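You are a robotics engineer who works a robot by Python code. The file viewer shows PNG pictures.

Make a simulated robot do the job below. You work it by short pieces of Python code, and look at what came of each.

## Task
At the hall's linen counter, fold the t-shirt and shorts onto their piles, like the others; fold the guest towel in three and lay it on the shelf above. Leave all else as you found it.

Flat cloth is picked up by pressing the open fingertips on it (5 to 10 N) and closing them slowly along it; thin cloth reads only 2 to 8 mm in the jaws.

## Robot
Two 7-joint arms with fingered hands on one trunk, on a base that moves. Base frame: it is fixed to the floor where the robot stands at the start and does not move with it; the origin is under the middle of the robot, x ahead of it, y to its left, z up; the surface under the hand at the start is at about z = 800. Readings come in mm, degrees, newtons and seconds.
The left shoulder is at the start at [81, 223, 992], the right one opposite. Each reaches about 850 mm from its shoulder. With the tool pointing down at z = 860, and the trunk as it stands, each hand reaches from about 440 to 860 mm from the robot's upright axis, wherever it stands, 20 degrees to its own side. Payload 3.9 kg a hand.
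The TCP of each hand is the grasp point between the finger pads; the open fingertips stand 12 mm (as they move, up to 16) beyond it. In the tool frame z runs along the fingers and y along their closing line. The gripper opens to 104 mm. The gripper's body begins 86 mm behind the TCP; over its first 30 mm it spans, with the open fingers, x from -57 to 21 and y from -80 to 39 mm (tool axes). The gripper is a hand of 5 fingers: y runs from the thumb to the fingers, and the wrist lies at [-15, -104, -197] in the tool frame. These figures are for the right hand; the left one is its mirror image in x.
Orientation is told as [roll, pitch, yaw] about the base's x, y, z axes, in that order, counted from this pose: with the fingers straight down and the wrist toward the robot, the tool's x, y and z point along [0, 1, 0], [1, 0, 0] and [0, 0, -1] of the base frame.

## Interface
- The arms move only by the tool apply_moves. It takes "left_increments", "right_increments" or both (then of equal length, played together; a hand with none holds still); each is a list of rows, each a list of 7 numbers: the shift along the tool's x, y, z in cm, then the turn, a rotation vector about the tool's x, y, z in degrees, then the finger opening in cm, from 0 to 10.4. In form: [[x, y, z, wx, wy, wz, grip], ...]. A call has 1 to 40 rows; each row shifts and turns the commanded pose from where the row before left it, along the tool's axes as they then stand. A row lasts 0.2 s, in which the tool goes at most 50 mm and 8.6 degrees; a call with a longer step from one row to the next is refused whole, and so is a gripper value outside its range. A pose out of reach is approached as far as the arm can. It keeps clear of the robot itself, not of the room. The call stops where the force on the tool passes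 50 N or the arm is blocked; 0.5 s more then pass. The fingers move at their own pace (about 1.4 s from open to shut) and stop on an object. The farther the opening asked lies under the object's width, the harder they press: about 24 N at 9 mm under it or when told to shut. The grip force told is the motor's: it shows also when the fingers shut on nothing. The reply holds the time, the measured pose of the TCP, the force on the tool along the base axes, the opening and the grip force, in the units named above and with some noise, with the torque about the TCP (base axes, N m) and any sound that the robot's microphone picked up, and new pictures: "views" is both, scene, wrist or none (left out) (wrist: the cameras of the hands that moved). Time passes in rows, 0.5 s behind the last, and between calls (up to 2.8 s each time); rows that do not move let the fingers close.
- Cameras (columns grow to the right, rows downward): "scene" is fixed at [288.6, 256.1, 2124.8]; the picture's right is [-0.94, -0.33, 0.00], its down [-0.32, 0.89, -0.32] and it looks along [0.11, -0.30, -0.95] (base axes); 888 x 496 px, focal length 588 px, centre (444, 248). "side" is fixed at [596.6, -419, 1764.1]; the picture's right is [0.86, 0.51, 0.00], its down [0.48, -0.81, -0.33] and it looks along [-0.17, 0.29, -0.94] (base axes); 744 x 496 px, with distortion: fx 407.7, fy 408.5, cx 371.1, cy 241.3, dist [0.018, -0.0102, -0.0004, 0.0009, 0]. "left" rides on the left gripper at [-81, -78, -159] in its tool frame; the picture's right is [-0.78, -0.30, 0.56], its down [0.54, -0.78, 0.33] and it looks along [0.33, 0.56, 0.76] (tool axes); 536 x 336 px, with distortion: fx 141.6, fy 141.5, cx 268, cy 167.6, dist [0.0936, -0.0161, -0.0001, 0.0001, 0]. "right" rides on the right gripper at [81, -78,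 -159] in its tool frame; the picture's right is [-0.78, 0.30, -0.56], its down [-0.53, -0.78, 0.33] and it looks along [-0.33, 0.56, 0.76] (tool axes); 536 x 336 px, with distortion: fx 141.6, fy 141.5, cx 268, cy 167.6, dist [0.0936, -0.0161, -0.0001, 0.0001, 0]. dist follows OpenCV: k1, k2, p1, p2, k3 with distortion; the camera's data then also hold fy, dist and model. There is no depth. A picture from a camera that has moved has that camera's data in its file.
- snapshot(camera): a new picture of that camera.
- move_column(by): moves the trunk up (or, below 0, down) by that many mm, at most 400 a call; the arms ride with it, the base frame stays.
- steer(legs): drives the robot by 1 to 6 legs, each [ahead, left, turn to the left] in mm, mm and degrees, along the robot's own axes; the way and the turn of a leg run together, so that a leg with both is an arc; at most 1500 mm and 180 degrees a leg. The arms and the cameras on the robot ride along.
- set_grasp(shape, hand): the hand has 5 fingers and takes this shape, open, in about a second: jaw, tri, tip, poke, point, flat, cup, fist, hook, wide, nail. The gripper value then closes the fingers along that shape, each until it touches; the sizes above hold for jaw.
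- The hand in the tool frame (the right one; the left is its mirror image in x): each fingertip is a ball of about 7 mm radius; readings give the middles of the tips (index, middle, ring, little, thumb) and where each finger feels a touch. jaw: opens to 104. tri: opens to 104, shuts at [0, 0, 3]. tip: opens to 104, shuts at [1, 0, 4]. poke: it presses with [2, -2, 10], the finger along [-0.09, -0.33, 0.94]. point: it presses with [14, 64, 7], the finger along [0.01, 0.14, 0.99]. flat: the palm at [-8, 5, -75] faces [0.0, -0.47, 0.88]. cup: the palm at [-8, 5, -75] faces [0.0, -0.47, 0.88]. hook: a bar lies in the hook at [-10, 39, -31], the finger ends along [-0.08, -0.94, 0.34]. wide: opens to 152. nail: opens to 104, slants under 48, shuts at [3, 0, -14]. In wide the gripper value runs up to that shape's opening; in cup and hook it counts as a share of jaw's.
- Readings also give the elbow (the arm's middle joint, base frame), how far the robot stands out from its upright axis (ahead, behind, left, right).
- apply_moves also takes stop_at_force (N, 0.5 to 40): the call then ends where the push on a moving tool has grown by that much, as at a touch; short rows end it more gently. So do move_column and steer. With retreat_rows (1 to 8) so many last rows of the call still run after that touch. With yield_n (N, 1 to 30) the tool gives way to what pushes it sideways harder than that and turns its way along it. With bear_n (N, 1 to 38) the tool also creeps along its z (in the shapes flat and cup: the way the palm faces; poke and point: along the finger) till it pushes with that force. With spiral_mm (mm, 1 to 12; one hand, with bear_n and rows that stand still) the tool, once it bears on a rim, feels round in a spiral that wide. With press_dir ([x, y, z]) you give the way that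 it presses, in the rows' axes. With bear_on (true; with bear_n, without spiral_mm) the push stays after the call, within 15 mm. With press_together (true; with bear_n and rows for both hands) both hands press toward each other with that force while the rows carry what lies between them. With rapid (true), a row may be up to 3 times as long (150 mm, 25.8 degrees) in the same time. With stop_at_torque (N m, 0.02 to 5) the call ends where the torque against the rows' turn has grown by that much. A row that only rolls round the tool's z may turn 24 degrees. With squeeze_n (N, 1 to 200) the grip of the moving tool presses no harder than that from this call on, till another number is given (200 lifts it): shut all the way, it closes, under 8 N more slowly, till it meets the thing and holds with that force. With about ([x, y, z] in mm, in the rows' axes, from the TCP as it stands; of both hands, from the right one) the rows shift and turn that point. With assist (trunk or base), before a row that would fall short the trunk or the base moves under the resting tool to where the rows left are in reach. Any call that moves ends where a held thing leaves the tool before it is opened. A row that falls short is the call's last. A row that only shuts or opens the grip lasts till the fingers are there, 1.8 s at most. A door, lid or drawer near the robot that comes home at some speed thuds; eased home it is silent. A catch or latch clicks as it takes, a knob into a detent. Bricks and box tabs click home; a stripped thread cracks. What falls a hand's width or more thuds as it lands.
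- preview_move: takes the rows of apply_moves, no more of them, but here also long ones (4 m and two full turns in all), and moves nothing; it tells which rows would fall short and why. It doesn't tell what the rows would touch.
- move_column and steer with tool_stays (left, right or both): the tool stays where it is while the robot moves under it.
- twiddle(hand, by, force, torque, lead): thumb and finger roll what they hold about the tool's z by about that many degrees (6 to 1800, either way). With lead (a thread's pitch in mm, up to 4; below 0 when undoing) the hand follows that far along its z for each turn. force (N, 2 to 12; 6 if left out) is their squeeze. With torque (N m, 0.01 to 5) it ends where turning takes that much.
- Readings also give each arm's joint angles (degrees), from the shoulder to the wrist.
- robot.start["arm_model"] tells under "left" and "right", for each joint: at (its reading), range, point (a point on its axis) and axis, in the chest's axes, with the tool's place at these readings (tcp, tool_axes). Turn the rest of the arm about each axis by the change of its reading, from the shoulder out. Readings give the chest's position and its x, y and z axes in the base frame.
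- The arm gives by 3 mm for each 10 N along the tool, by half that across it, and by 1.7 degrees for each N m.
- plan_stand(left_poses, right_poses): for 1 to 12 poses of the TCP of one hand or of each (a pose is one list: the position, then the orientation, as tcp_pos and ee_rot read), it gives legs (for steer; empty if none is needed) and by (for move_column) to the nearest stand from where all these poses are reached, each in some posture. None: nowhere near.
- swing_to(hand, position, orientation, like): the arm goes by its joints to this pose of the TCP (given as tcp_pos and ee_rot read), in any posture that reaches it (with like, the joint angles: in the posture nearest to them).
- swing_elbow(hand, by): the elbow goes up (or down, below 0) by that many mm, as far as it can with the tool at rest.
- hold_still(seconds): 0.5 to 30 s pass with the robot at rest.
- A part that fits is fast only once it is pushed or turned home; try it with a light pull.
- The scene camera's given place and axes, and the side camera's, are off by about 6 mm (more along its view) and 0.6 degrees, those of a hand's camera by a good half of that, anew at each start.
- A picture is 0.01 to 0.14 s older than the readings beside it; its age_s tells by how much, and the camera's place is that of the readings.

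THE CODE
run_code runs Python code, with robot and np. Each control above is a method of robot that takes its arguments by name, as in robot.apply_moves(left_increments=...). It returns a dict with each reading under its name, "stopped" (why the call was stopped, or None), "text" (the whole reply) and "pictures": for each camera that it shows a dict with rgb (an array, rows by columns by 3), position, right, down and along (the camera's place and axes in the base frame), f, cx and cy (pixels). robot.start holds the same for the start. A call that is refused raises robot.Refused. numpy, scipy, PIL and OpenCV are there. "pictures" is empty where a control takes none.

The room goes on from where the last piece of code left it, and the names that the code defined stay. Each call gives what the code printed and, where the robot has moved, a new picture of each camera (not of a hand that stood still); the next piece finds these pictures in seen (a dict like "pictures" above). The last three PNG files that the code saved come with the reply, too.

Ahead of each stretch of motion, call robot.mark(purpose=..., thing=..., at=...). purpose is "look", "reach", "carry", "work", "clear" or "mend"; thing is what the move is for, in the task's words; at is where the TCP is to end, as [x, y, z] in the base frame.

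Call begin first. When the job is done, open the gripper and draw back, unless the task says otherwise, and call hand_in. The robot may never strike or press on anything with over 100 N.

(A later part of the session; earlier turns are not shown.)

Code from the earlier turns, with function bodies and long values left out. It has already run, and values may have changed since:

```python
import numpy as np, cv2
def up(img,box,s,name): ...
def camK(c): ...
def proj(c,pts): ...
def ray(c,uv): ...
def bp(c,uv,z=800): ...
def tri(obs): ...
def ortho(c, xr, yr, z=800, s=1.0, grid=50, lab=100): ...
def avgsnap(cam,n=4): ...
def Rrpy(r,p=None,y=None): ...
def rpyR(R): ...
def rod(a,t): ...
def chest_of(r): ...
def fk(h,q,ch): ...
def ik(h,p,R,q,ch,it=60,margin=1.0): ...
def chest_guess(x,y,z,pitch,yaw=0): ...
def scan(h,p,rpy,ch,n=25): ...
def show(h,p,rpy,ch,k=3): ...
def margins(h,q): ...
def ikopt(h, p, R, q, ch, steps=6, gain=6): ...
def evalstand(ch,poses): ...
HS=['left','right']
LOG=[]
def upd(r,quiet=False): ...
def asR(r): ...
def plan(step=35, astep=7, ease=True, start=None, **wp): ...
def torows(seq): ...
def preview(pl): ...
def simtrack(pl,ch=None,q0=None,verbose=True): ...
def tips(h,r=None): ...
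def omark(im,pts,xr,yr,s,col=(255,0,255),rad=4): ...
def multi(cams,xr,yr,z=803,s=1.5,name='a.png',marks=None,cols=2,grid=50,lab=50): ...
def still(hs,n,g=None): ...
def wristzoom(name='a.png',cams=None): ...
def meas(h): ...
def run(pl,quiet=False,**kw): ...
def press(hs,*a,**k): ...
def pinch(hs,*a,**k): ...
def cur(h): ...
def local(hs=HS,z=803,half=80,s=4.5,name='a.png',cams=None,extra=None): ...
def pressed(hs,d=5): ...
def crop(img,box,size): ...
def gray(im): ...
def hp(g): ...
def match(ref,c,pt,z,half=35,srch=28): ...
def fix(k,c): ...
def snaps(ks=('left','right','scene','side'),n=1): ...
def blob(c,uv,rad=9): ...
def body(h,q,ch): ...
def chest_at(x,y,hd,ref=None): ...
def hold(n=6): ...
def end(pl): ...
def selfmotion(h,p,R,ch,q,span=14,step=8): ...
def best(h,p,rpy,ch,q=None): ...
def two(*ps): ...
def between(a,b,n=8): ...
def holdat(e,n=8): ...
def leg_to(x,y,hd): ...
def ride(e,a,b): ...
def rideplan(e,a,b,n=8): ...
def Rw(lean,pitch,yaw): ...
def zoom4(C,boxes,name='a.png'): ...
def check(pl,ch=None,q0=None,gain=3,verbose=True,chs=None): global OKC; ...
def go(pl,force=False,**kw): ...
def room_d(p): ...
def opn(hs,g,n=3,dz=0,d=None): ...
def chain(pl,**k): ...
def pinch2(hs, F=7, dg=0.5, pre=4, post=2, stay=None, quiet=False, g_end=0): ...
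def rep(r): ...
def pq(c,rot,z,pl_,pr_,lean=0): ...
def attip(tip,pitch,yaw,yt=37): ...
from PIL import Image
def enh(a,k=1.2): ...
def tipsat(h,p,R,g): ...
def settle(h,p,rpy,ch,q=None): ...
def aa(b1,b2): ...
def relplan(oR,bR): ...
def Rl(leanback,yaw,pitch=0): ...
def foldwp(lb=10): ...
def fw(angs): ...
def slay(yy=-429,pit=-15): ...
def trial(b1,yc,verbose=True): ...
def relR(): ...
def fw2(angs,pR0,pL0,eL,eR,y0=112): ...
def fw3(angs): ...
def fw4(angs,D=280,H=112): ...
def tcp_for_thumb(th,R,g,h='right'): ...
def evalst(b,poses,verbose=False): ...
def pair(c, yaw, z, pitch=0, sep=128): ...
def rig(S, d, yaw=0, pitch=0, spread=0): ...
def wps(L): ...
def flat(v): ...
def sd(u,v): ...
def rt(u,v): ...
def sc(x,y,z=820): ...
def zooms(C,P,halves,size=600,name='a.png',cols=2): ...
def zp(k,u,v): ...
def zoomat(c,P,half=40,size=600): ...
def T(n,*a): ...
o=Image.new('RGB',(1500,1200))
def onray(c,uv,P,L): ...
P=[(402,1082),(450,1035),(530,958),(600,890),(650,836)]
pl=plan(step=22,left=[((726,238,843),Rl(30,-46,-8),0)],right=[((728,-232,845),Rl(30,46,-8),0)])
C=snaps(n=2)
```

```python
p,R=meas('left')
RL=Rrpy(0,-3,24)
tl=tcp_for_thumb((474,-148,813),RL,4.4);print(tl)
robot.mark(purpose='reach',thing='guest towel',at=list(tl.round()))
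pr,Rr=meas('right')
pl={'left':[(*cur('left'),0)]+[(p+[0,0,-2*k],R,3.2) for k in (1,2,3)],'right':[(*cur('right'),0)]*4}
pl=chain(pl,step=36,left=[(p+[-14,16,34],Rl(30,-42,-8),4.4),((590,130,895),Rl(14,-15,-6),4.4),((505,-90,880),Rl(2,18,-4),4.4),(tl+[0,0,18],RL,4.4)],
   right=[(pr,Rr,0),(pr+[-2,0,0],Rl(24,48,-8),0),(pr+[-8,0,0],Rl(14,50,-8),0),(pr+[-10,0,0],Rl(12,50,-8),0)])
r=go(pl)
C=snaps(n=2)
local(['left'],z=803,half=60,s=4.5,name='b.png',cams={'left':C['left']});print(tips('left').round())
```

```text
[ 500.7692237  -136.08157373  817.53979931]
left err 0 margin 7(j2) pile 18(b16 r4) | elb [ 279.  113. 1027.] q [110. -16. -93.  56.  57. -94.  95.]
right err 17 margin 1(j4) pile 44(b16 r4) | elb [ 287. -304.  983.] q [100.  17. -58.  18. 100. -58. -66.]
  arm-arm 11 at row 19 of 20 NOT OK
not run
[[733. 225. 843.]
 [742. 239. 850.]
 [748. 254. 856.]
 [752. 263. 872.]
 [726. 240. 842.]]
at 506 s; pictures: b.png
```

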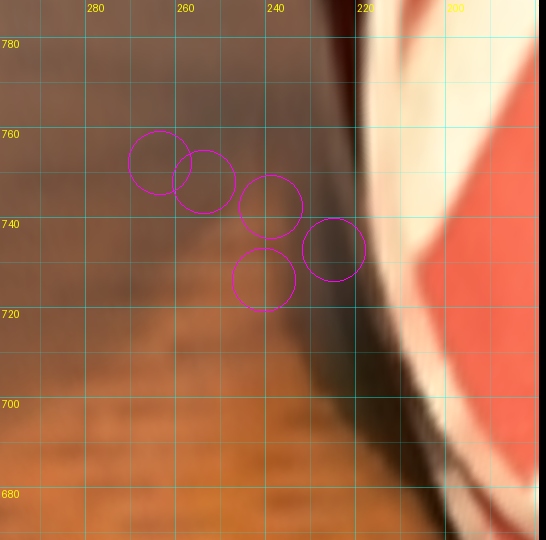

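```python
def mk(yawL,lbR,yawR,dR=(0,0,0)):
    RL=Rrpy(0,-3,yawL);u=np.array([np.cos(np.radians(yawL)),np.sin(np.radians(yawL)),0])
    tl=tcp_for_thumb(np.array([484,-141,813])-13*u,RL,4.4)
    pl={'left':[(*cur('left'),0)]+[(p+[0,0,-2*k],R,3.2) for k in (1,2,3)],'right':[(*cur('right'),0)]*4}
    dR=np.array(dR)
    pl=chain(pl,step=36,left=[(p+[-14,16,34],Rl(30,-42,-8),4.4),((590,130,895),Rl(14,-15,-6),4.4),((505,-90,880),Rl(2,yawL-5,-4),4.4),(tl+[0,0,18],RL,4.4)],
       right=[(pr,Rr,0),(pr+dR*.3,Rl((30+lbR)/2,(46+yawR)/2,-8),0),(pr+dR*.9,Rl(lbR,yawR,-8),0),(pr+dR,Rl(lbR,yawR,-8),0)])
    return pl,tl,RL
for v in [(20,30,46),(12,30,46),(12,22,50),(5,30,46),(15,25,60)]:
    print(v);check(mk(*v)[0])
```

```text
(20, 30, 46)
left err 0 margin 9(j2) pile 18(b16 r4) | elb [ 283.  124. 1027.] q [110. -14. -93.  60.  57. -92.  93.]
right err 0 margin 36(j4) pile 43(b16 r19) | elb [ 265. -347.  927.] q [ 88.  25. -49.  38.  96. -41. -68.]
  arm-arm 45 at row 19 of 20 OK
(12, 30, 46)
left err 0 margin 12(j2) pile 18(b16 r4) | elb [ 287.  140. 1026.] q [110. -11. -92.  64.  56. -88.  88.]
right err 0 margin 36(j4) pile 43(b16 r19) | elb [ 265. -347.  927.] q [ 88.  25. -49.  38.  96. -41. -68.]
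  arm-arm 53 at row 19 of 20 OK
(12, 22, 50)
left err 0 margin 12(j2) pile 18(b16 r4) | elb [ 287.  140. 1026.] q [110. -11. -92.  64.  56. -88.  88.]
right err 1 margin 5(j4) pile 44(b16 r4) | elb [ 292. -283.  990.] q [101.  13. -47.   7.  99. -54. -83.]
  arm-arm 15 at row 19 of 20 OK
(5, 30, 46)
left err 0 margin 14(j2) pile 18(b16 r4) | elb [ 291.  154. 1023.] q [109.  -9. -91.  67.  55. -84.  83.]
right err 0 margin 36(j4) pile 43(b16 r19) | elb [ 265. -347.  927.] q [ 88.  25. -49.  38.  96. -41. -68.]
  arm-arm 59 at row 19 of 20 OK
(15, 25, 60)
left err 0 margin 11(j2) pile 18(b16 r4) | elb [ 286.  134. 1027.] q [110. -12. -92.  62.  57. -89.  90.]
right err 15 margin 1(j4) pile 44(b16 r4) | elb [ 286. -308.  970.] q [ 97.  18. -50.  18. 102. -57. -87.]
  arm-arm 27 at row 19 of 20 NOT OK
at 506 s; pictures: none, as the robot has not moved
```

```python
pl,tl,RL=mk(20,30,46);pl={'left':pl['left']}
robot.mark(purpose='reach',thing='guest towel',at=list(tl.round()))
r=go(pl)
C=snaps(n=2)
local(['left'],z=803,half=60,s=4.5,name='b.png',cams={'left':C['left']});print(tips('left').round(),tl)
```

```text
left err 0 margin 9(j2) pile 18(b16 r4) | elb [ 283.  124. 1027.] q [110. -14. -93.  60.  57. -92.  93.]
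  arm-arm 46 at row 19 of 20 OK
preview 20 rows: every row is in reach
t 510.8 stopped: None base [-109.2, -3.8, -0.4]
  left [498.6, -134.1, 835.7] [0.0, -3.5, 19.9] F [0.0, -0.3, 0.8] op 41.4 elb [ 282.  126. 1020.] q [108. -14. -90.  60.  53. -93.  92.]
  right [726.4, -230.8, 843.9] [-24.0, -27.5, 53.8] F [-0.2, 0.1, 0.4] op 2.5 elb [ 265. -344.  934.] q [ 89.  24. -50.  37.  98. -41. -70.]
[[ 528. -131.  833.]
 [ 522. -114.  834.]
 [ 518.  -99.  837.]
 [ 513.  -83.  849.]
 [ 470. -145.  831.]] [ 499.31939853 -135.42419493  817.53979931]
at 511 s; pictures: scene, left, side, b.png
```

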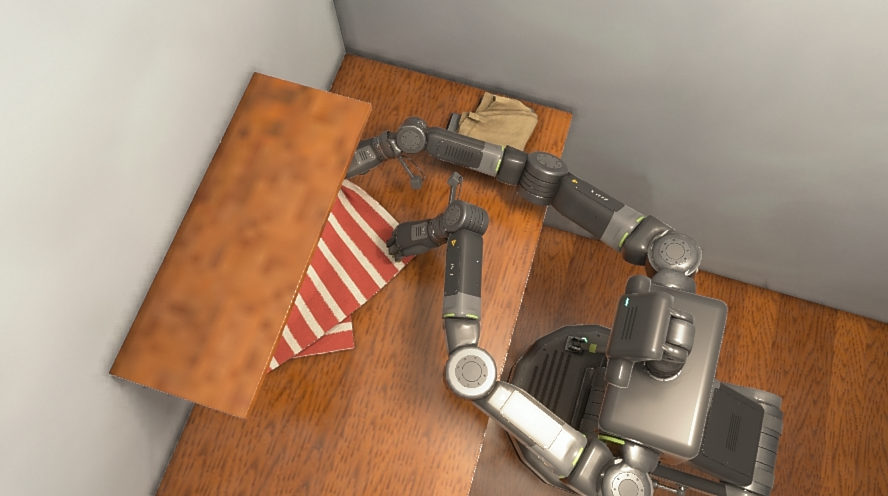

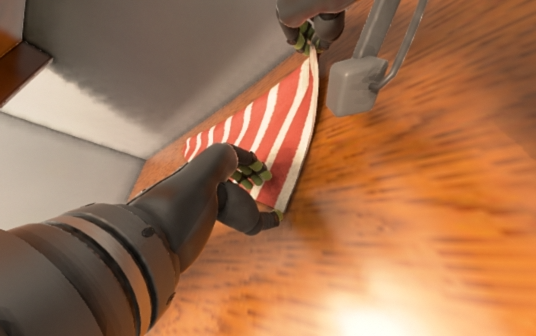

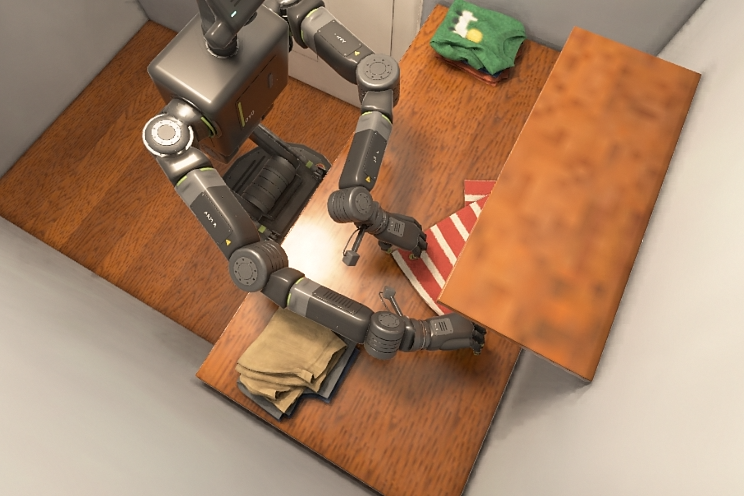

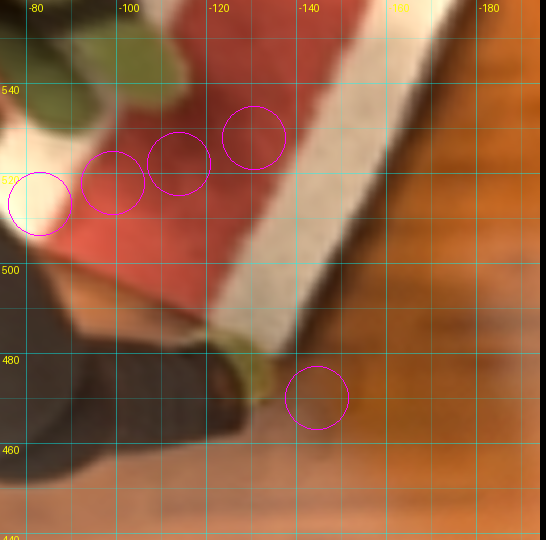

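```python
t2=tl+[0,2,-4.5];pr,Rr=cur('right')
pl=plan(step=12,left=[(t2,RL,4.4),(t2,RL,4.4)],right=[(pr,Rr,0),(pr+[-22,6,-4],Rr,0)])
r=go(pl,force=True)
if r:
    robot.mark(purpose='work',thing='guest towel',at=list(t2.round()))
    r=pinch(['left'],F=7,pre=2)
    print(tips('left').round())
    C=snaps(('left','right','side'),n=3)
    zooms(C,t2,{'left':45,'side':40})
```

```text
left err 0 margin 9(j2)  | elb [ 283.  126. 1024.] q [109. -14. -96.  60.  58. -89.  95.]
right err 0 margin 35(j4) top 39(b16 r5) pile 42(b16 r4) | elb [ 248. -374.  915.] q [ 85.  30. -52.  50.  93. -38. -59.]
  arm-arm 40 at row 5 of 6 OK
preview 6 rows: every row is in reach
t 513.1 stopped: None base [-109.2, -3.8, -0.4]
  left [500.6, -133.7, 814.5] [0.1, -2.9, 19.9] F [-0.3, -0.4, 3.9] op 43.7 elb [ 280.  125. 1007.] q [105. -14. -90.  60.  52. -92.  93.]
  right [706.7, -222.6, 841.1] [-24.0, -27.5, 53.8] F [0.9, 0.0, 0.5] op 2.5 elb [ 246. -372.  920.] q [ 86.  30. -55.  50.  95. -37. -60.]
t 517.3 stopped: None base [-109.2, -3.7, -0.4]
  left [503.0, -133.9, 812.4] [-0.1, -3.1, 20.1] F [-0.7, 1.9, 8.7] op 7.9 elb [ 280.  126. 1007.] q [105. -14. -90.  60.  51. -92.  93.]
  right [706.4, -222.3, 841.2] [-24.0, -27.5, 53.8] F [1.1, 0.0, 0.3] op 2.5 elb [ 246. -372.  920.] q [ 86.  30. -55.  50.  95. -37. -60.]
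[[ 518. -136.  810.]
 [ 507. -121.  811.]
 [ 501. -105.  812.]
 [ 497.  -90.  825.]
 [ 502. -136.  813.]]
at 517 s; pictures: scene, right, left, side, a.png
```

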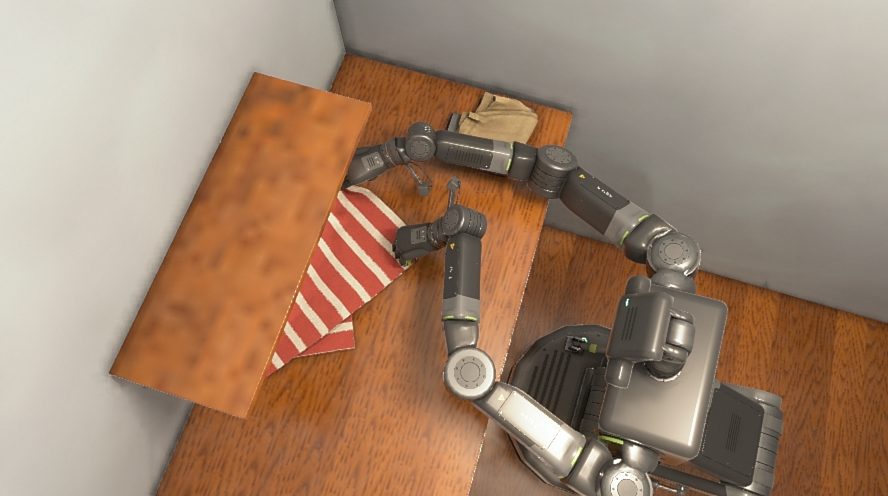

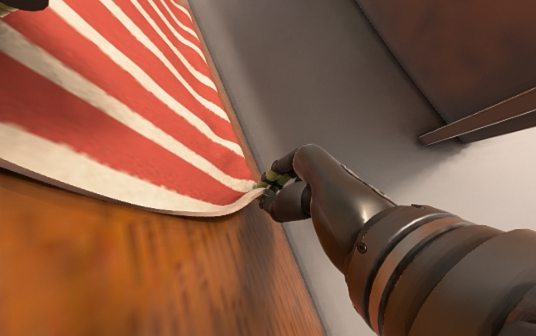

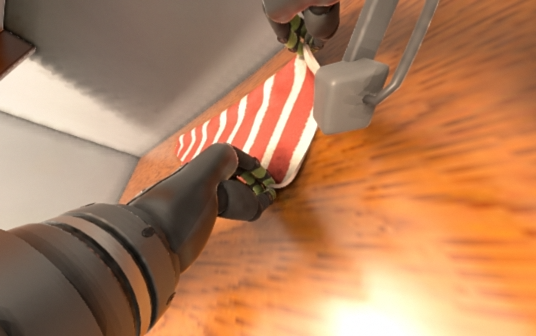

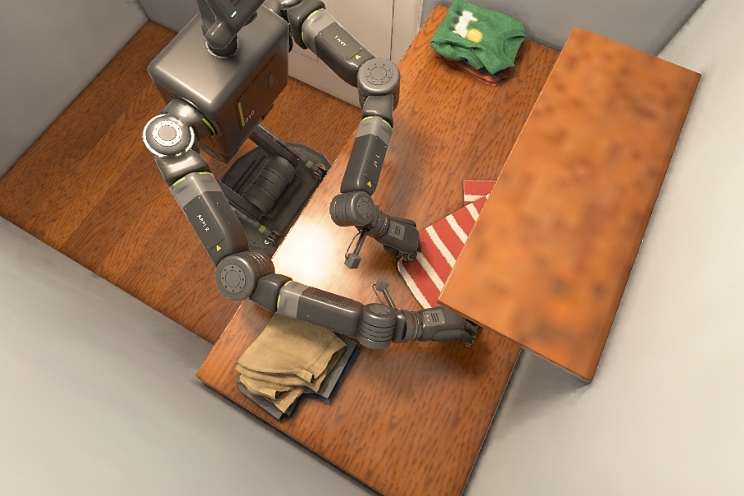

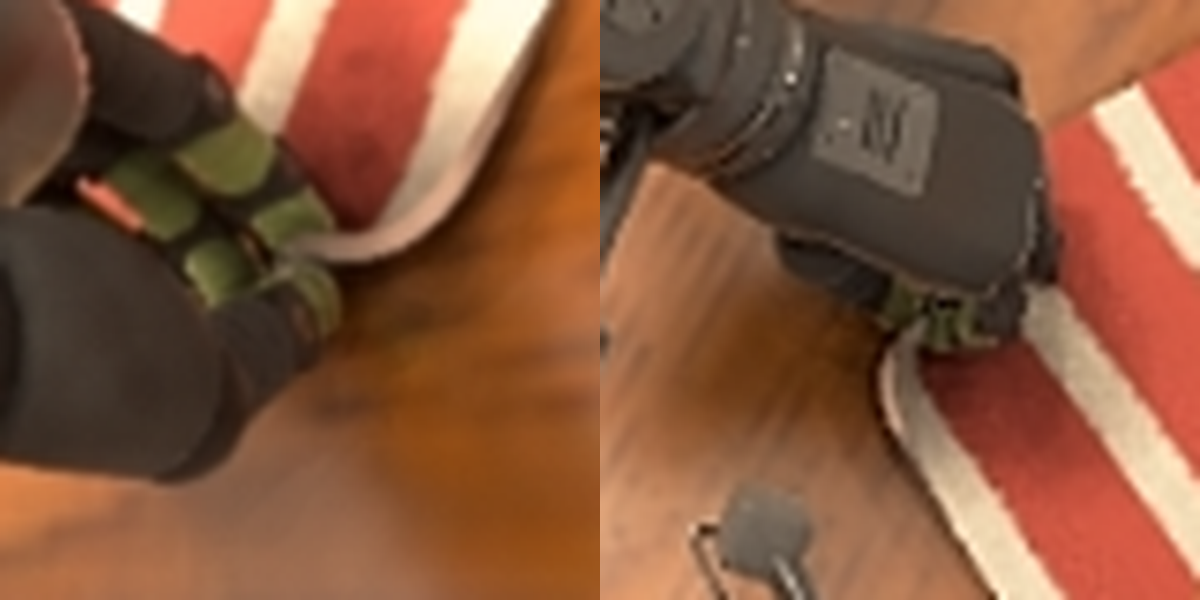

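```python
robot.mark(purpose='work',thing='guest towel',at=[335,-112,1290])
pl=plan(step=30,astep=6,start=pressed(['left']),
  left=[((480,-100,850),(0,-4,14),0),((435,-5,915),(0,-6,-5),0),((395,75,1050),(0,-8,-12),0),((355,118,1200),(0,-10,-14),0),((335,126,1290),(0,-12,-14),0)],
  right=[((648,-238,862),Rl(22,40,-8),0),((530,-212,915),Rl(6,24,-6),0),((420,-156,1050),(0,-8,12),0),((357,-118,1200),(0,-10,8),0),((335,-112,1290),(0,-12,8),0)])
print([round(np.linalg.norm(a[0]-b[0])) for a,b in zip(pl['left'],pl['right'])])
r=go(pl,force=False) or None
C=snaps(n=2)
```

```text
[224, 222, 220, 218, 217, 219, 222, 225, 228, 230, 231, 231, 231, 232, 232, 233, 234, 234, 235, 235, 236, 237, 237, 238, 238]
left err 0 margin 10(j2)  | elb [ 141.  370. 1236.] q [ 157.   30.  -72.   76.   97. -103.   40.]
right err 0 margin 11(j6) top 46(b16 r0) | elb [ 136. -352. 1246.] q [ 159.   27.  -74.   76.   95. -104.   45.]
  arm-arm 42 at row 1 of 24 OK
preview 24 rows: every row is in reach
t 523.2 stopped: None base [-109.2, -3.8, -0.4]
  left [334.7, 128.4, 1291.4] [-0.1, -11.5, -14.0] F [-1.2, -0.3, -1.0] op 2.0 elb [ 164.  360. 1223.] q [ 151.   27.  -62.   75.   89. -109.   40.]
  right [334.0, -115.6, 1291.7] [-0.1, -12.1, 7.8] F [1.0, 0.4, 0.2] op 0.5 elb [ 153. -348. 1234.] q [ 154.   26.  -66.   76.   89. -110.   46.]
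at 526 s; pictures: scene, right, left, side
```

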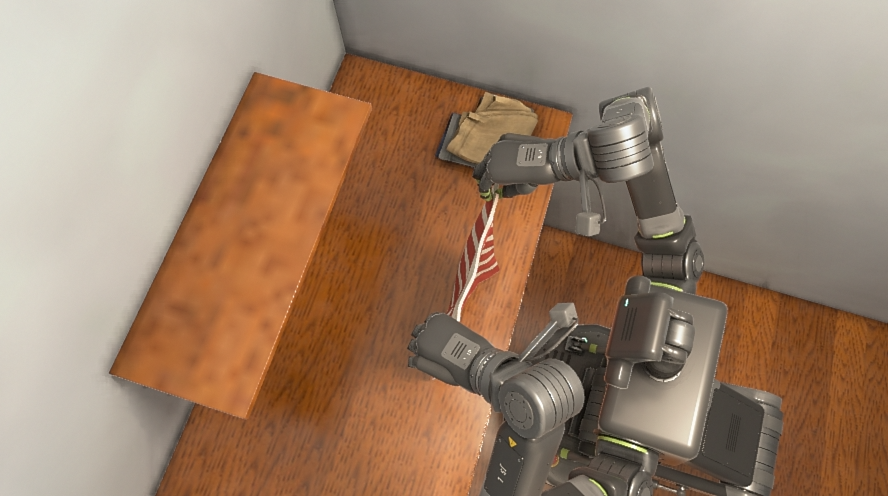

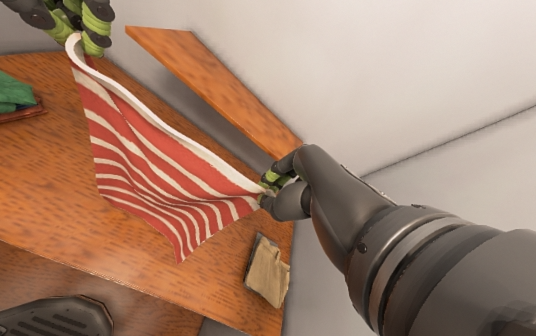

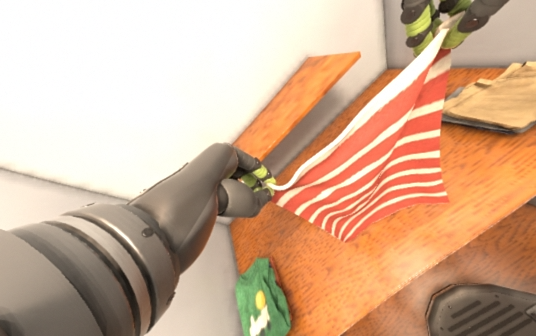

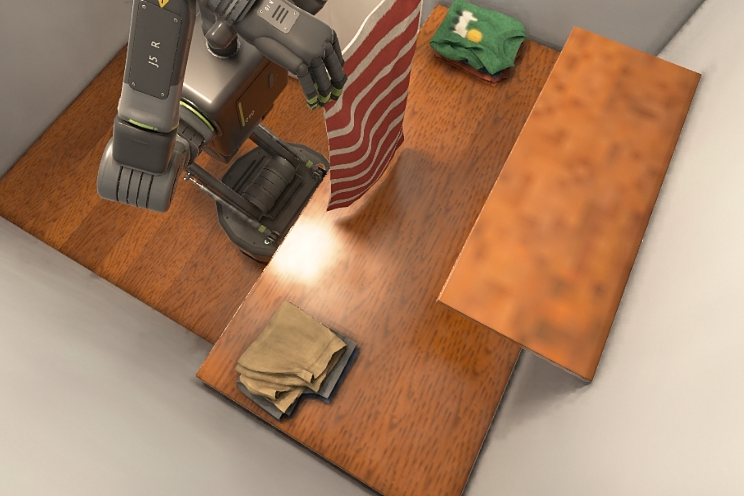

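```python
Bq=tri([(C['right'],(178,263)),(C['left'],(447,202)),(C['side'],(328,211)),(C['scene'],(498,268))]);print(Bq)
Aq=tri([(C['right'],(100,197)),(C['left'],(345,242)),(C['side'],(403,143))]);print(Aq)
def two(x,z,pitch,yl=-14,yr=8,yc=8,sep=242,g=0):
    return {'left':((x,yc+sep/2,z),(0,pitch,yl),g),'right':((x,yc-sep/2,z),(0,pitch,yr),g)}
W=[two(325,1255,-12),two(375,1212,-13),two(470,1122,-15,-10,6),two(570,1022,-18,-6,4),two(660,932,-22,-3,2),two(745,850,-26,0,0)]
pl=plan(step=28,**wps(W));Q=check(pl);preview(pl)
```

```text
(array([ 297.26620604, -135.52357742,  843.58269761]), [1.1396934740249922, 3.981891973827049, 1.3937683755497459, 3.7724483567206697])
(array([356.54289519, 144.43529341, 821.33889073]), [5.353042797489248, 3.7209123786117075, 5.147393048411525])
left err 0 margin 7(j6) shelf 19(b1 r13) | elb [294. 280. 979.] q [101.  14. -85.  44.  40. -40.  51.]
right err 0 margin 7(j6) shelf 29(b1 r13) | elb [ 294. -265.  982.] q [101.  11. -86.  42.  41. -40.  52.]
  arm-arm 32 at row 24 of 25 OK
preview 25 rows: every row is in reach
at 527 s; pictures: scene, side
```

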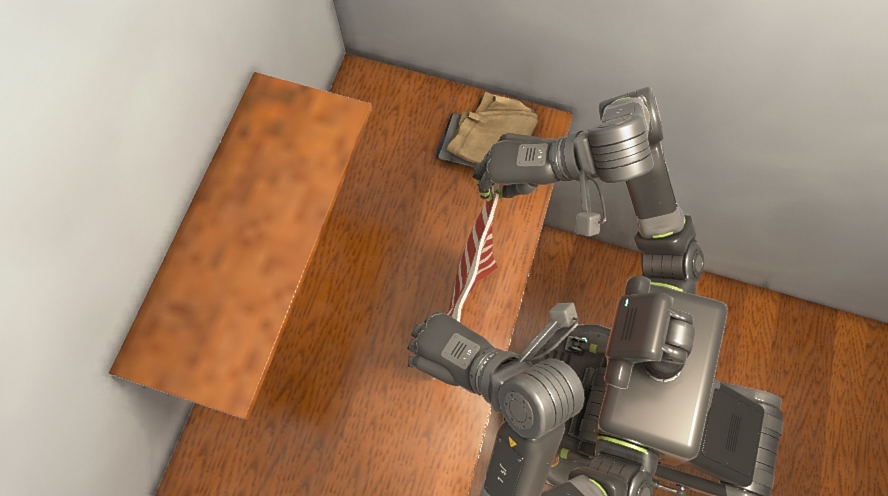

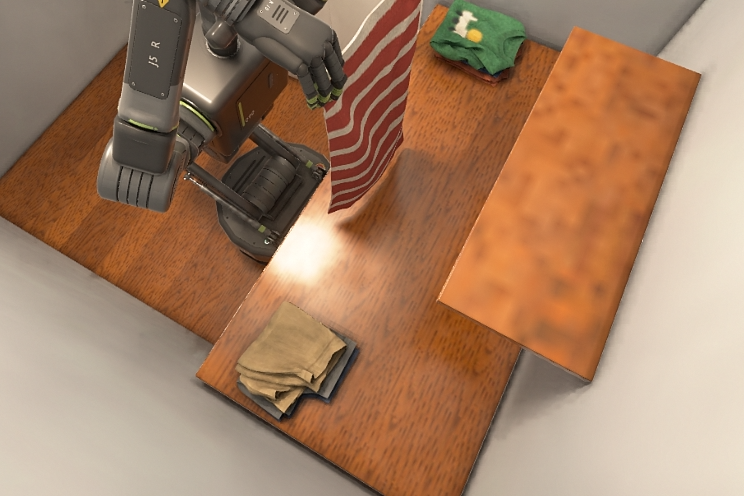

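```python
W=[two(325,1258,-13),two(378,1218,-14),two(472,1122,-16,-10,6),two(565,1018,-19,-7,4),two(650,932,-21,-6,4)]
robot.mark(purpose='work',thing='guest towel',at=[650,-113,932])
pl=plan(step=28,**wps(W));r=go(pl)
C=snaps(n=2)
multi([C['scene'],C['side']],(240,720),(-220,240),z=803,s=1.6,cols=2)
```

```text
left err 0 margin 7(j6) shelf 26(b1 r13) | elb [ 265.  365. 1028.] q [110.  29. -84.  75.  51. -57.  50.]
right err 0 margin 7(j6) shelf 35(b1 r13) | elb [ 269. -350. 1035.] q [111.  26. -87.  74.  50. -58.  54.]
  arm-arm 55 at row 19 of 20 OK
preview 20 rows: every row is in reach
t 531.9 stopped: None base [-109.2, -3.8, -0.4]
  left [651.4, 127.7, 932.6] [-0.2, -21.1, -6.2] F [-0.6, 0.5, -0.8] op 2.1 elb [ 262.  366. 1021.] q [108.  29. -82.  75.  50. -58.  49.]
  right [648.4, -110.0, 930.5] [0.1, -20.8, 4.3] F [-0.9, 0.2, -0.7] op 0.5 elb [ 269. -351. 1031.] q [111.  26. -86.  74.  50. -58.  54.]
at 532 s; pictures: scene, right, left, side, a.png
```

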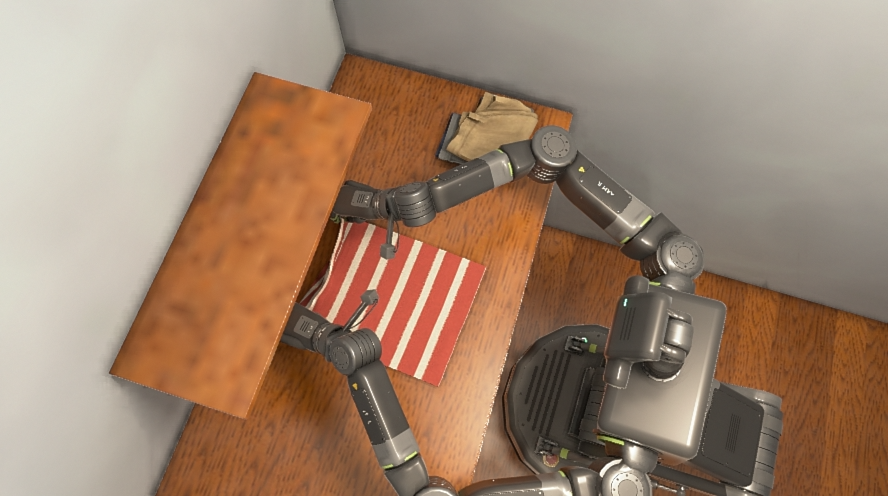

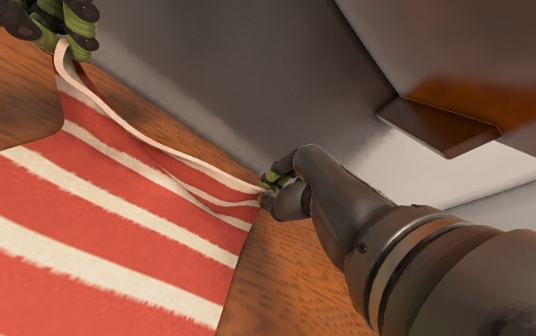

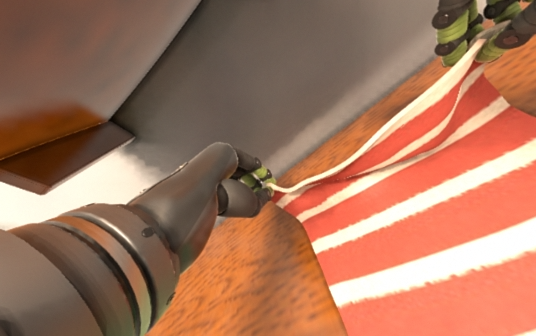

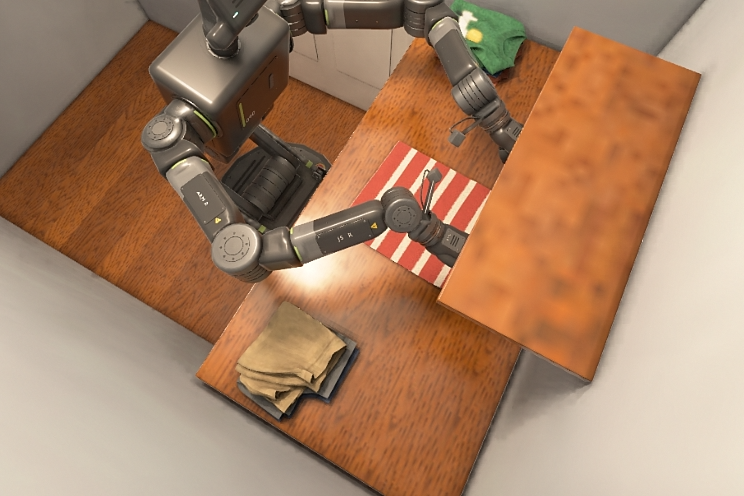

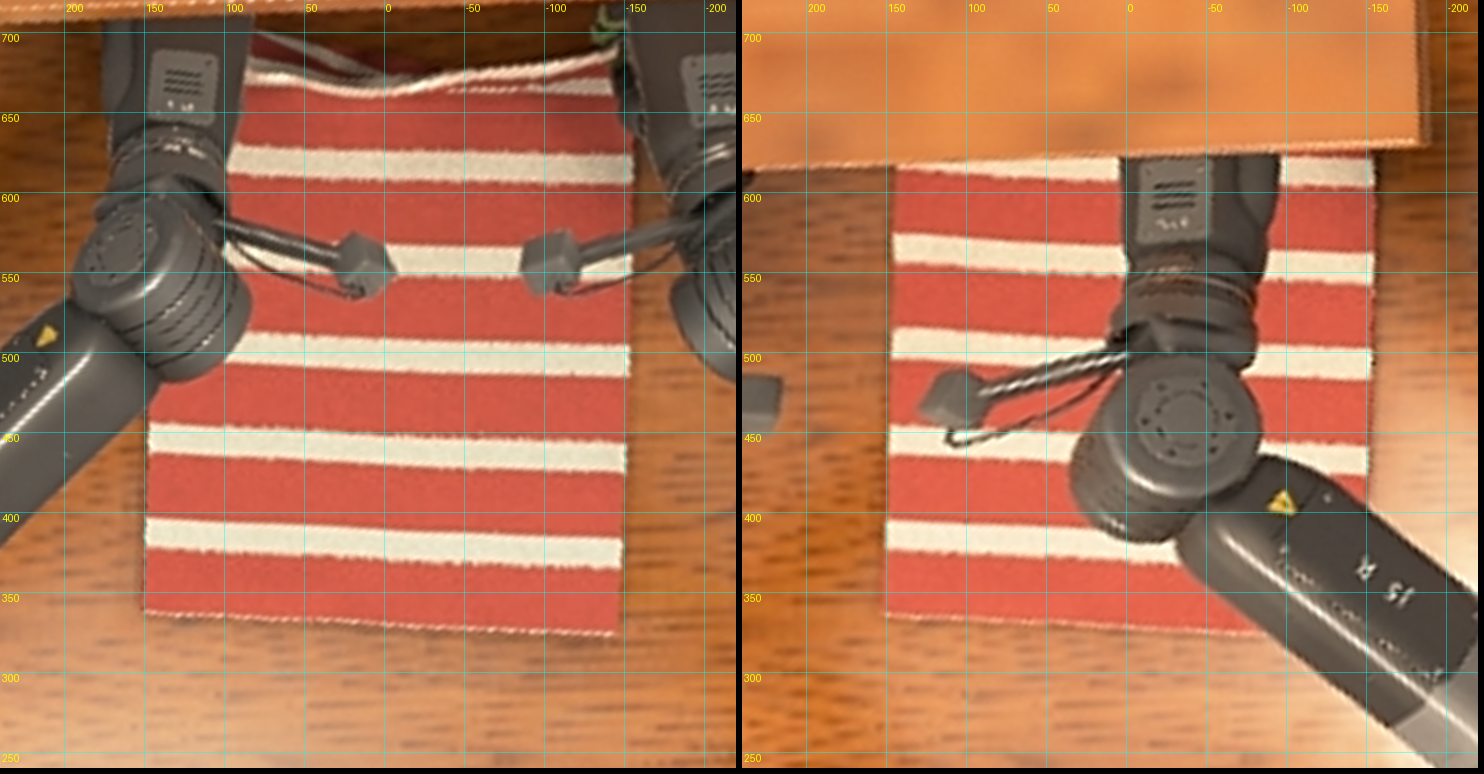

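```python
def two2(pl_,pr_,pitch,yl,yr,g=0): return {'left':(pl_,(0,pitch,yl),g),'right':(pr_,(0,pitch,yr),g)}
W=[two2((606,123,918),(600,-121,918),-19,-14,2),two2((565,119,878),(558,-125,878),-15,-26,0),two2((542,116,828),(534,-127,828),-10,-36,-2)]
robot.mark(purpose='work',thing='guest towel',at=[534,-127,828])
pl=plan(step=20,**wps(W));r=go(pl,force=False)
C=snaps(n=2)
multi([C['scene'],C['left'],C['right']],(420,720),(-190,190),z=808,s=1.3,cols=3)
```

```text
left err 0 margin 52(j4) pile 34(b16 r10) | elb [230. 425. 972.] q [ 98.  41. -80.  91.  73. -51.  17.]
right err 0 margin 41(j6)  | elb [ 244. -399.  995.] q [104.  36. -88. 100.  46. -74.  72.]
  arm-arm 56 at row 0 of 11 OK
preview 11 rows: every row is in reach
t 535.1 stopped: None base [-109.2, -3.8, -0.4]
  left [541.3, 112.3, 828.2] [0.0, -10.2, -35.8] F [-0.3, 0.0, 0.2] op 2.1 elb [227. 425. 981.] q [100.  41. -82.  92.  73. -49.  19.]
  right [535.2, -127.9, 827.8] [0.0, -10.4, -2.2] F [-0.4, -0.4, 0.7] op 0.5 elb [ 243. -400. 1000.] q [105.  36. -90. 100.  46. -73.  73.]
at 535 s; pictures: scene, right, left, side, a.png
```

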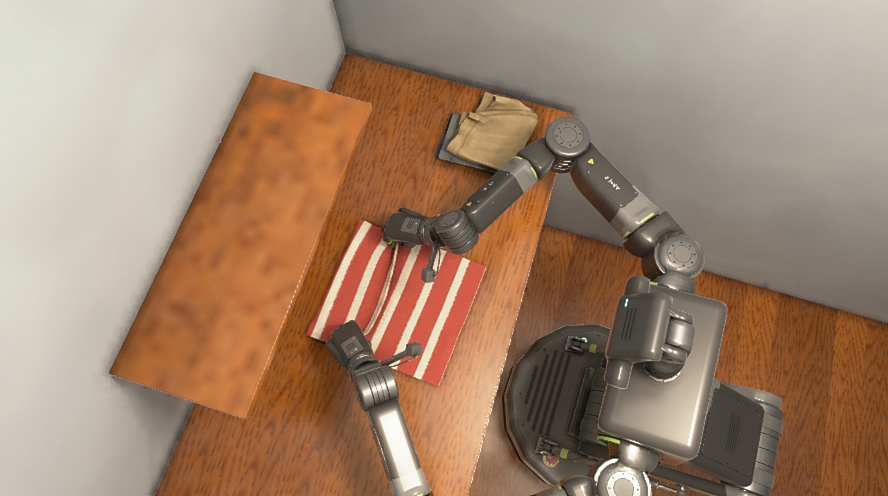

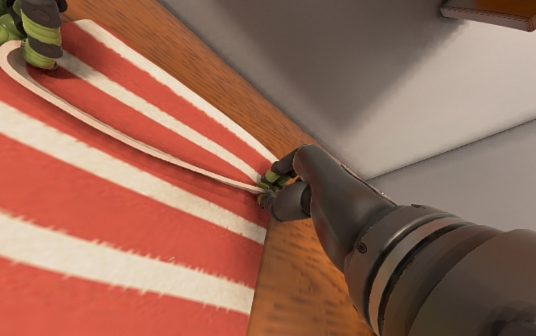

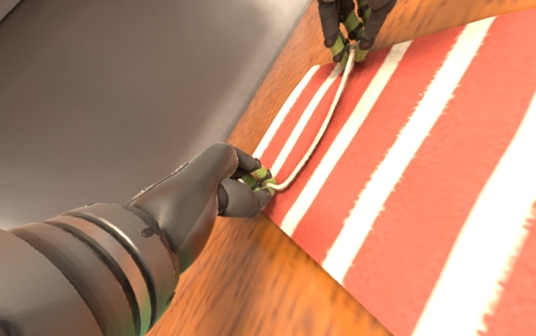

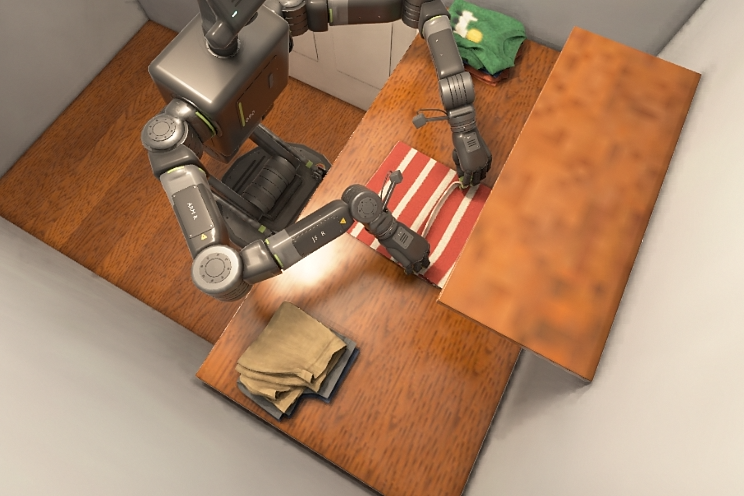

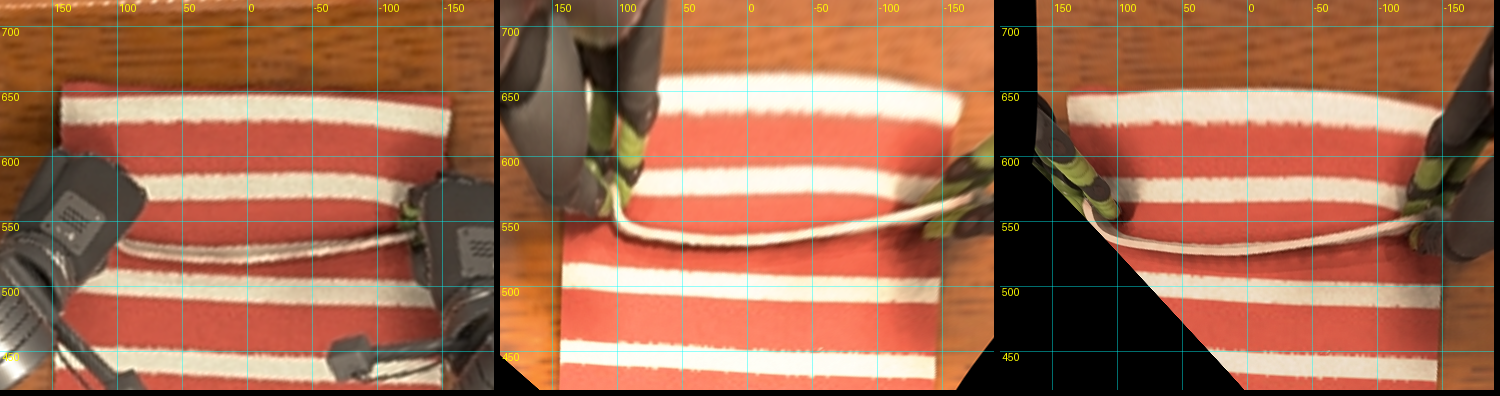

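```python
E={h:cur(h) for h in HS};pl={}
for h in HS:
    p,R=E[h];y=flat(R[:,1])
    pl[h]=[(p,R,0)]+[(p+[0,0,5*k/4]-y*20*k/4,R,4.4) for k in (1,2,3,4)]
RN=Rrpy(0,-3,-2.5)
tL=tcp_for_thumb((336-9.5,151-30,813),RN,4.4);tR=tcp_for_thumb((323-8.5,-147+30,813),RN,4.4);print(tL,tR)
pl=chain(pl,step=30,left=[(pl['left'][-1][0]+[-14,6,30],(0,-9,-32),4.4),((420,124,875),(0,-5,-14),4.4),(tL+[0,0,18],RN,4.4)],
   right=[(pl['right'][-1][0]+[-15,0,30],(0,-9,-2),4.4),((410,-121,875),(0,-5,-2),4.4),(tR+[0,0,18],RN,4.4)])
robot.mark(purpose='reach',thing='guest towel',at=list(tR.round()))
r=go(pl,force=False)
C=snaps(n=2)
multi([C['scene'],C['side']],(290,690),(-190,190),z=808,s=1.5,cols=2)
local(HS,z=803,half=60,s=4.5,name='b.png',cams=C)
```

```text
[355.77467386 119.72184014 817.53979931] [ 343.77467386 -118.27815986  817.53979931]
left err 0 margin 10(j4) pile 41(b16 r0) | elb [ 215.  442. 1023.] q [110.  45. -90. 134.  56. -88.  87.]
right err 0 margin 9(j4)  | elb [ 216. -430. 1052.] q [117.  43. -97. 135.  58. -88.  96.]
  arm-arm 29 at row 12 of 13 OK
preview 13 rows: every row is in reach
t 538.1 stopped: None base [-109.2, -3.8, -0.4]
  left [356.9, 122.3, 835.7] [0.2, -3.1, -2.4] F [-0.4, 0.2, -0.2] op 44.2 elb [ 211.  443. 1007.] q [107.  45. -86. 134.  55. -90.  85.]
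  right [343.3, -117.3, 834.7] [0.1, -3.0, -2.6] F [0.5, -0.7, 0.0] op 42.6 elb [ 220. -430. 1015.] q [108.  43. -87. 135.  56. -94.  93.]
at 538 s; pictures: scene, right, left, side, a.png, b.png
```

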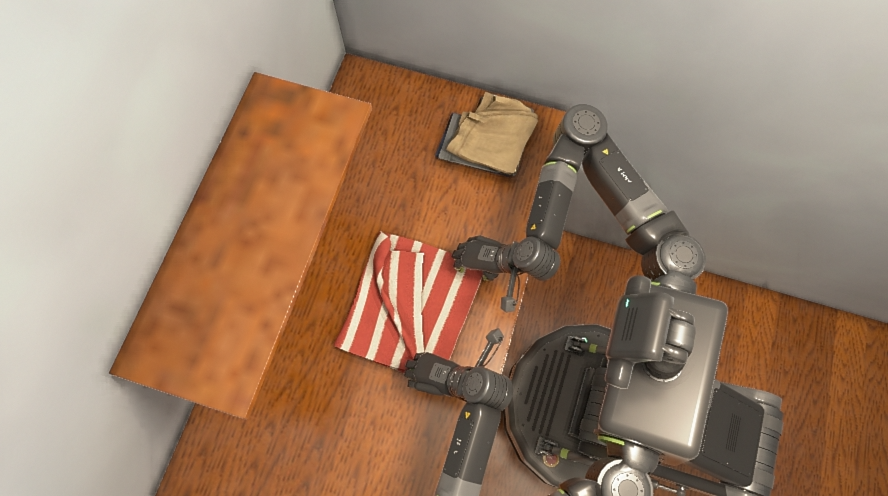

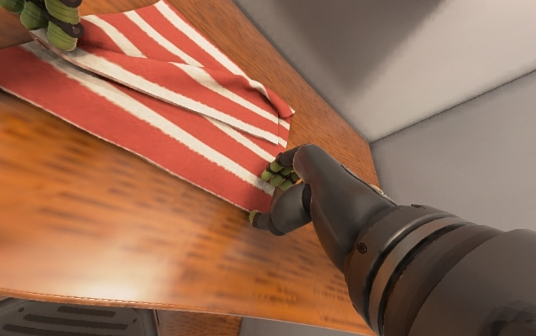

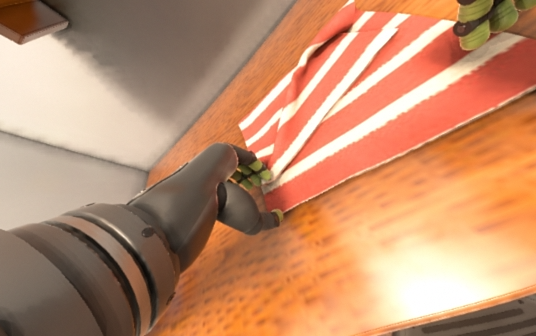

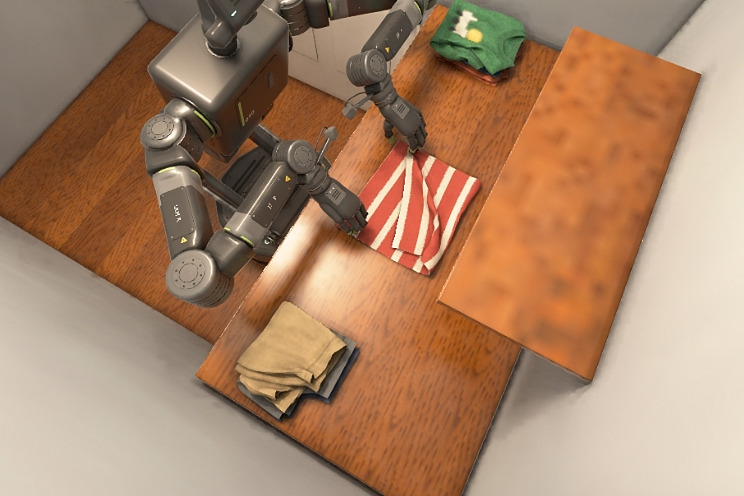

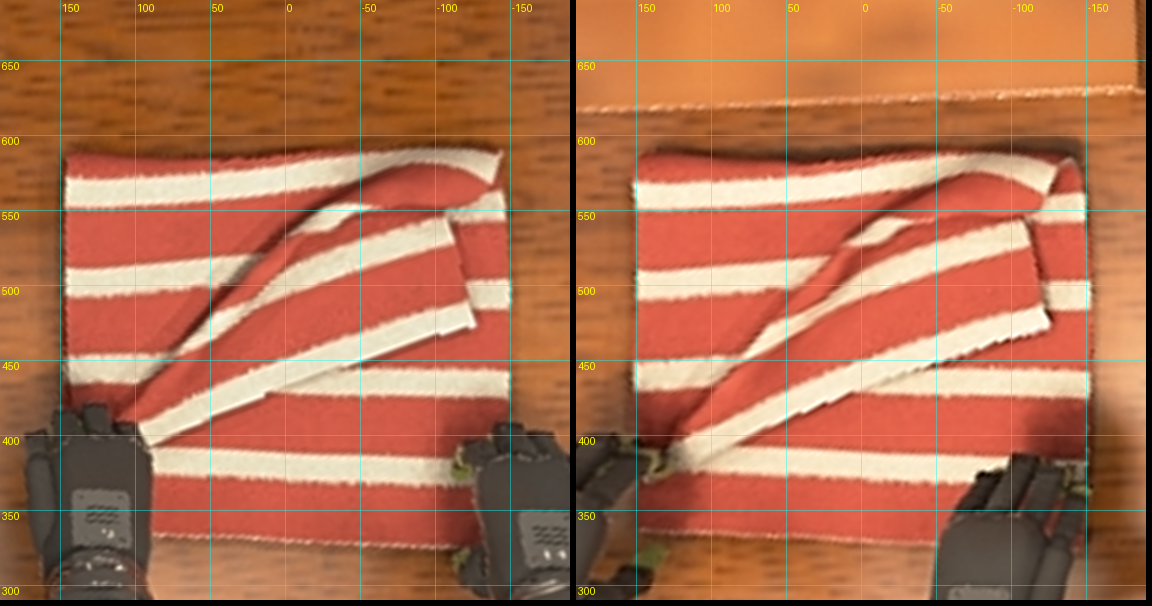

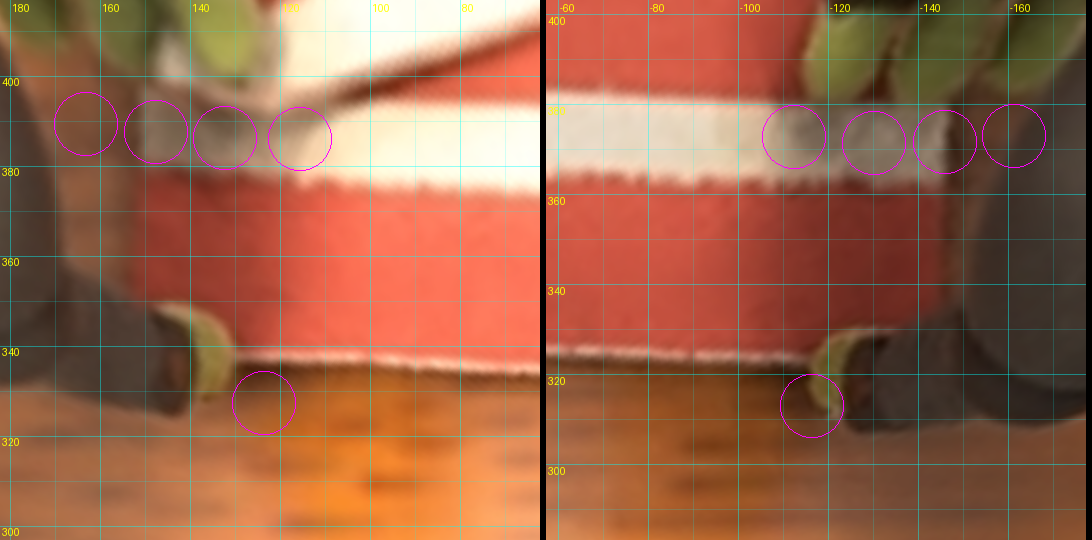

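```python
print(LOG[-1]['text'][:1800])
C=snaps(n=4)
zooms(C,(388,124,825),{'left':32,'right':50,'side':30,'scene':36})
```

```text
clock: 538.1
left_tcp_pos: [356.9, 122.3, 835.7]
left_ee_rot: [0.2, -3.1, -2.4]
left_force: [-0.4, 0.2, -0.2]
left_torque: [0.0, -0.01, -0.01]
left_opening: 44.2
left_gripper_force: 0.1
left_shape: jaw
left_fingertips: [[-5.4, 29.3, 3.6], [11.2, 28.8, 4.3], [26.7, 29.7, 0.1], [42.3, 31.3, -11.6], [0.1, -29.8, 3.1]]
left_joint angles: [106.7, 45.3, -86.4, 133.5, 55.2, -89.8, 85.3]
left_elbow: [211.1, 443.3, 1007.0]
right_tcp_pos: [343.3, -117.3, 834.7]
right_ee_rot: [0.1, -3.0, -2.6]
right_force: [0.5, -0.7, 0.0]
right_torque: [0.0, -0.03, -0.01]
right_opening: 42.6
right_gripper_force: 0.1
right_shape: jaw
right_fingertips: [[6.3, 29.1, 4.4], [-11.5, 28.6, 3.2], [-27.4, 29.8, -0.4], [-42.5, 32.4, -11.5], [-0.5, -30.5, 3.5]]
right_joint angles: [107.7, 42.7, -87.3, 135.1, 55.7, -94.5, 92.8]
right_elbow: [220.5, -429.6, 1015.2]
left joints allow a turn about the tool's z of: [240.0, -90.0]
right joints allow a turn about the tool's z of: [80.0, -250.0]
trunk travel left (down, up): [-129.0, 263.0]
robot x, y, heading: [-109.2, -3.8, -0.4]
stands out: [530.0, 438.0, 507.0, 495.0]
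chest position: [-70.6, 2.2, 1008.1]
chest axes: [[0.9702, -0.0035, -0.2422], [0.0036, 1.0, -0.0001], [0.2422, -0.0008, 0.9702]]
stops so far: 1
at 538 s; pictures: a.png
```

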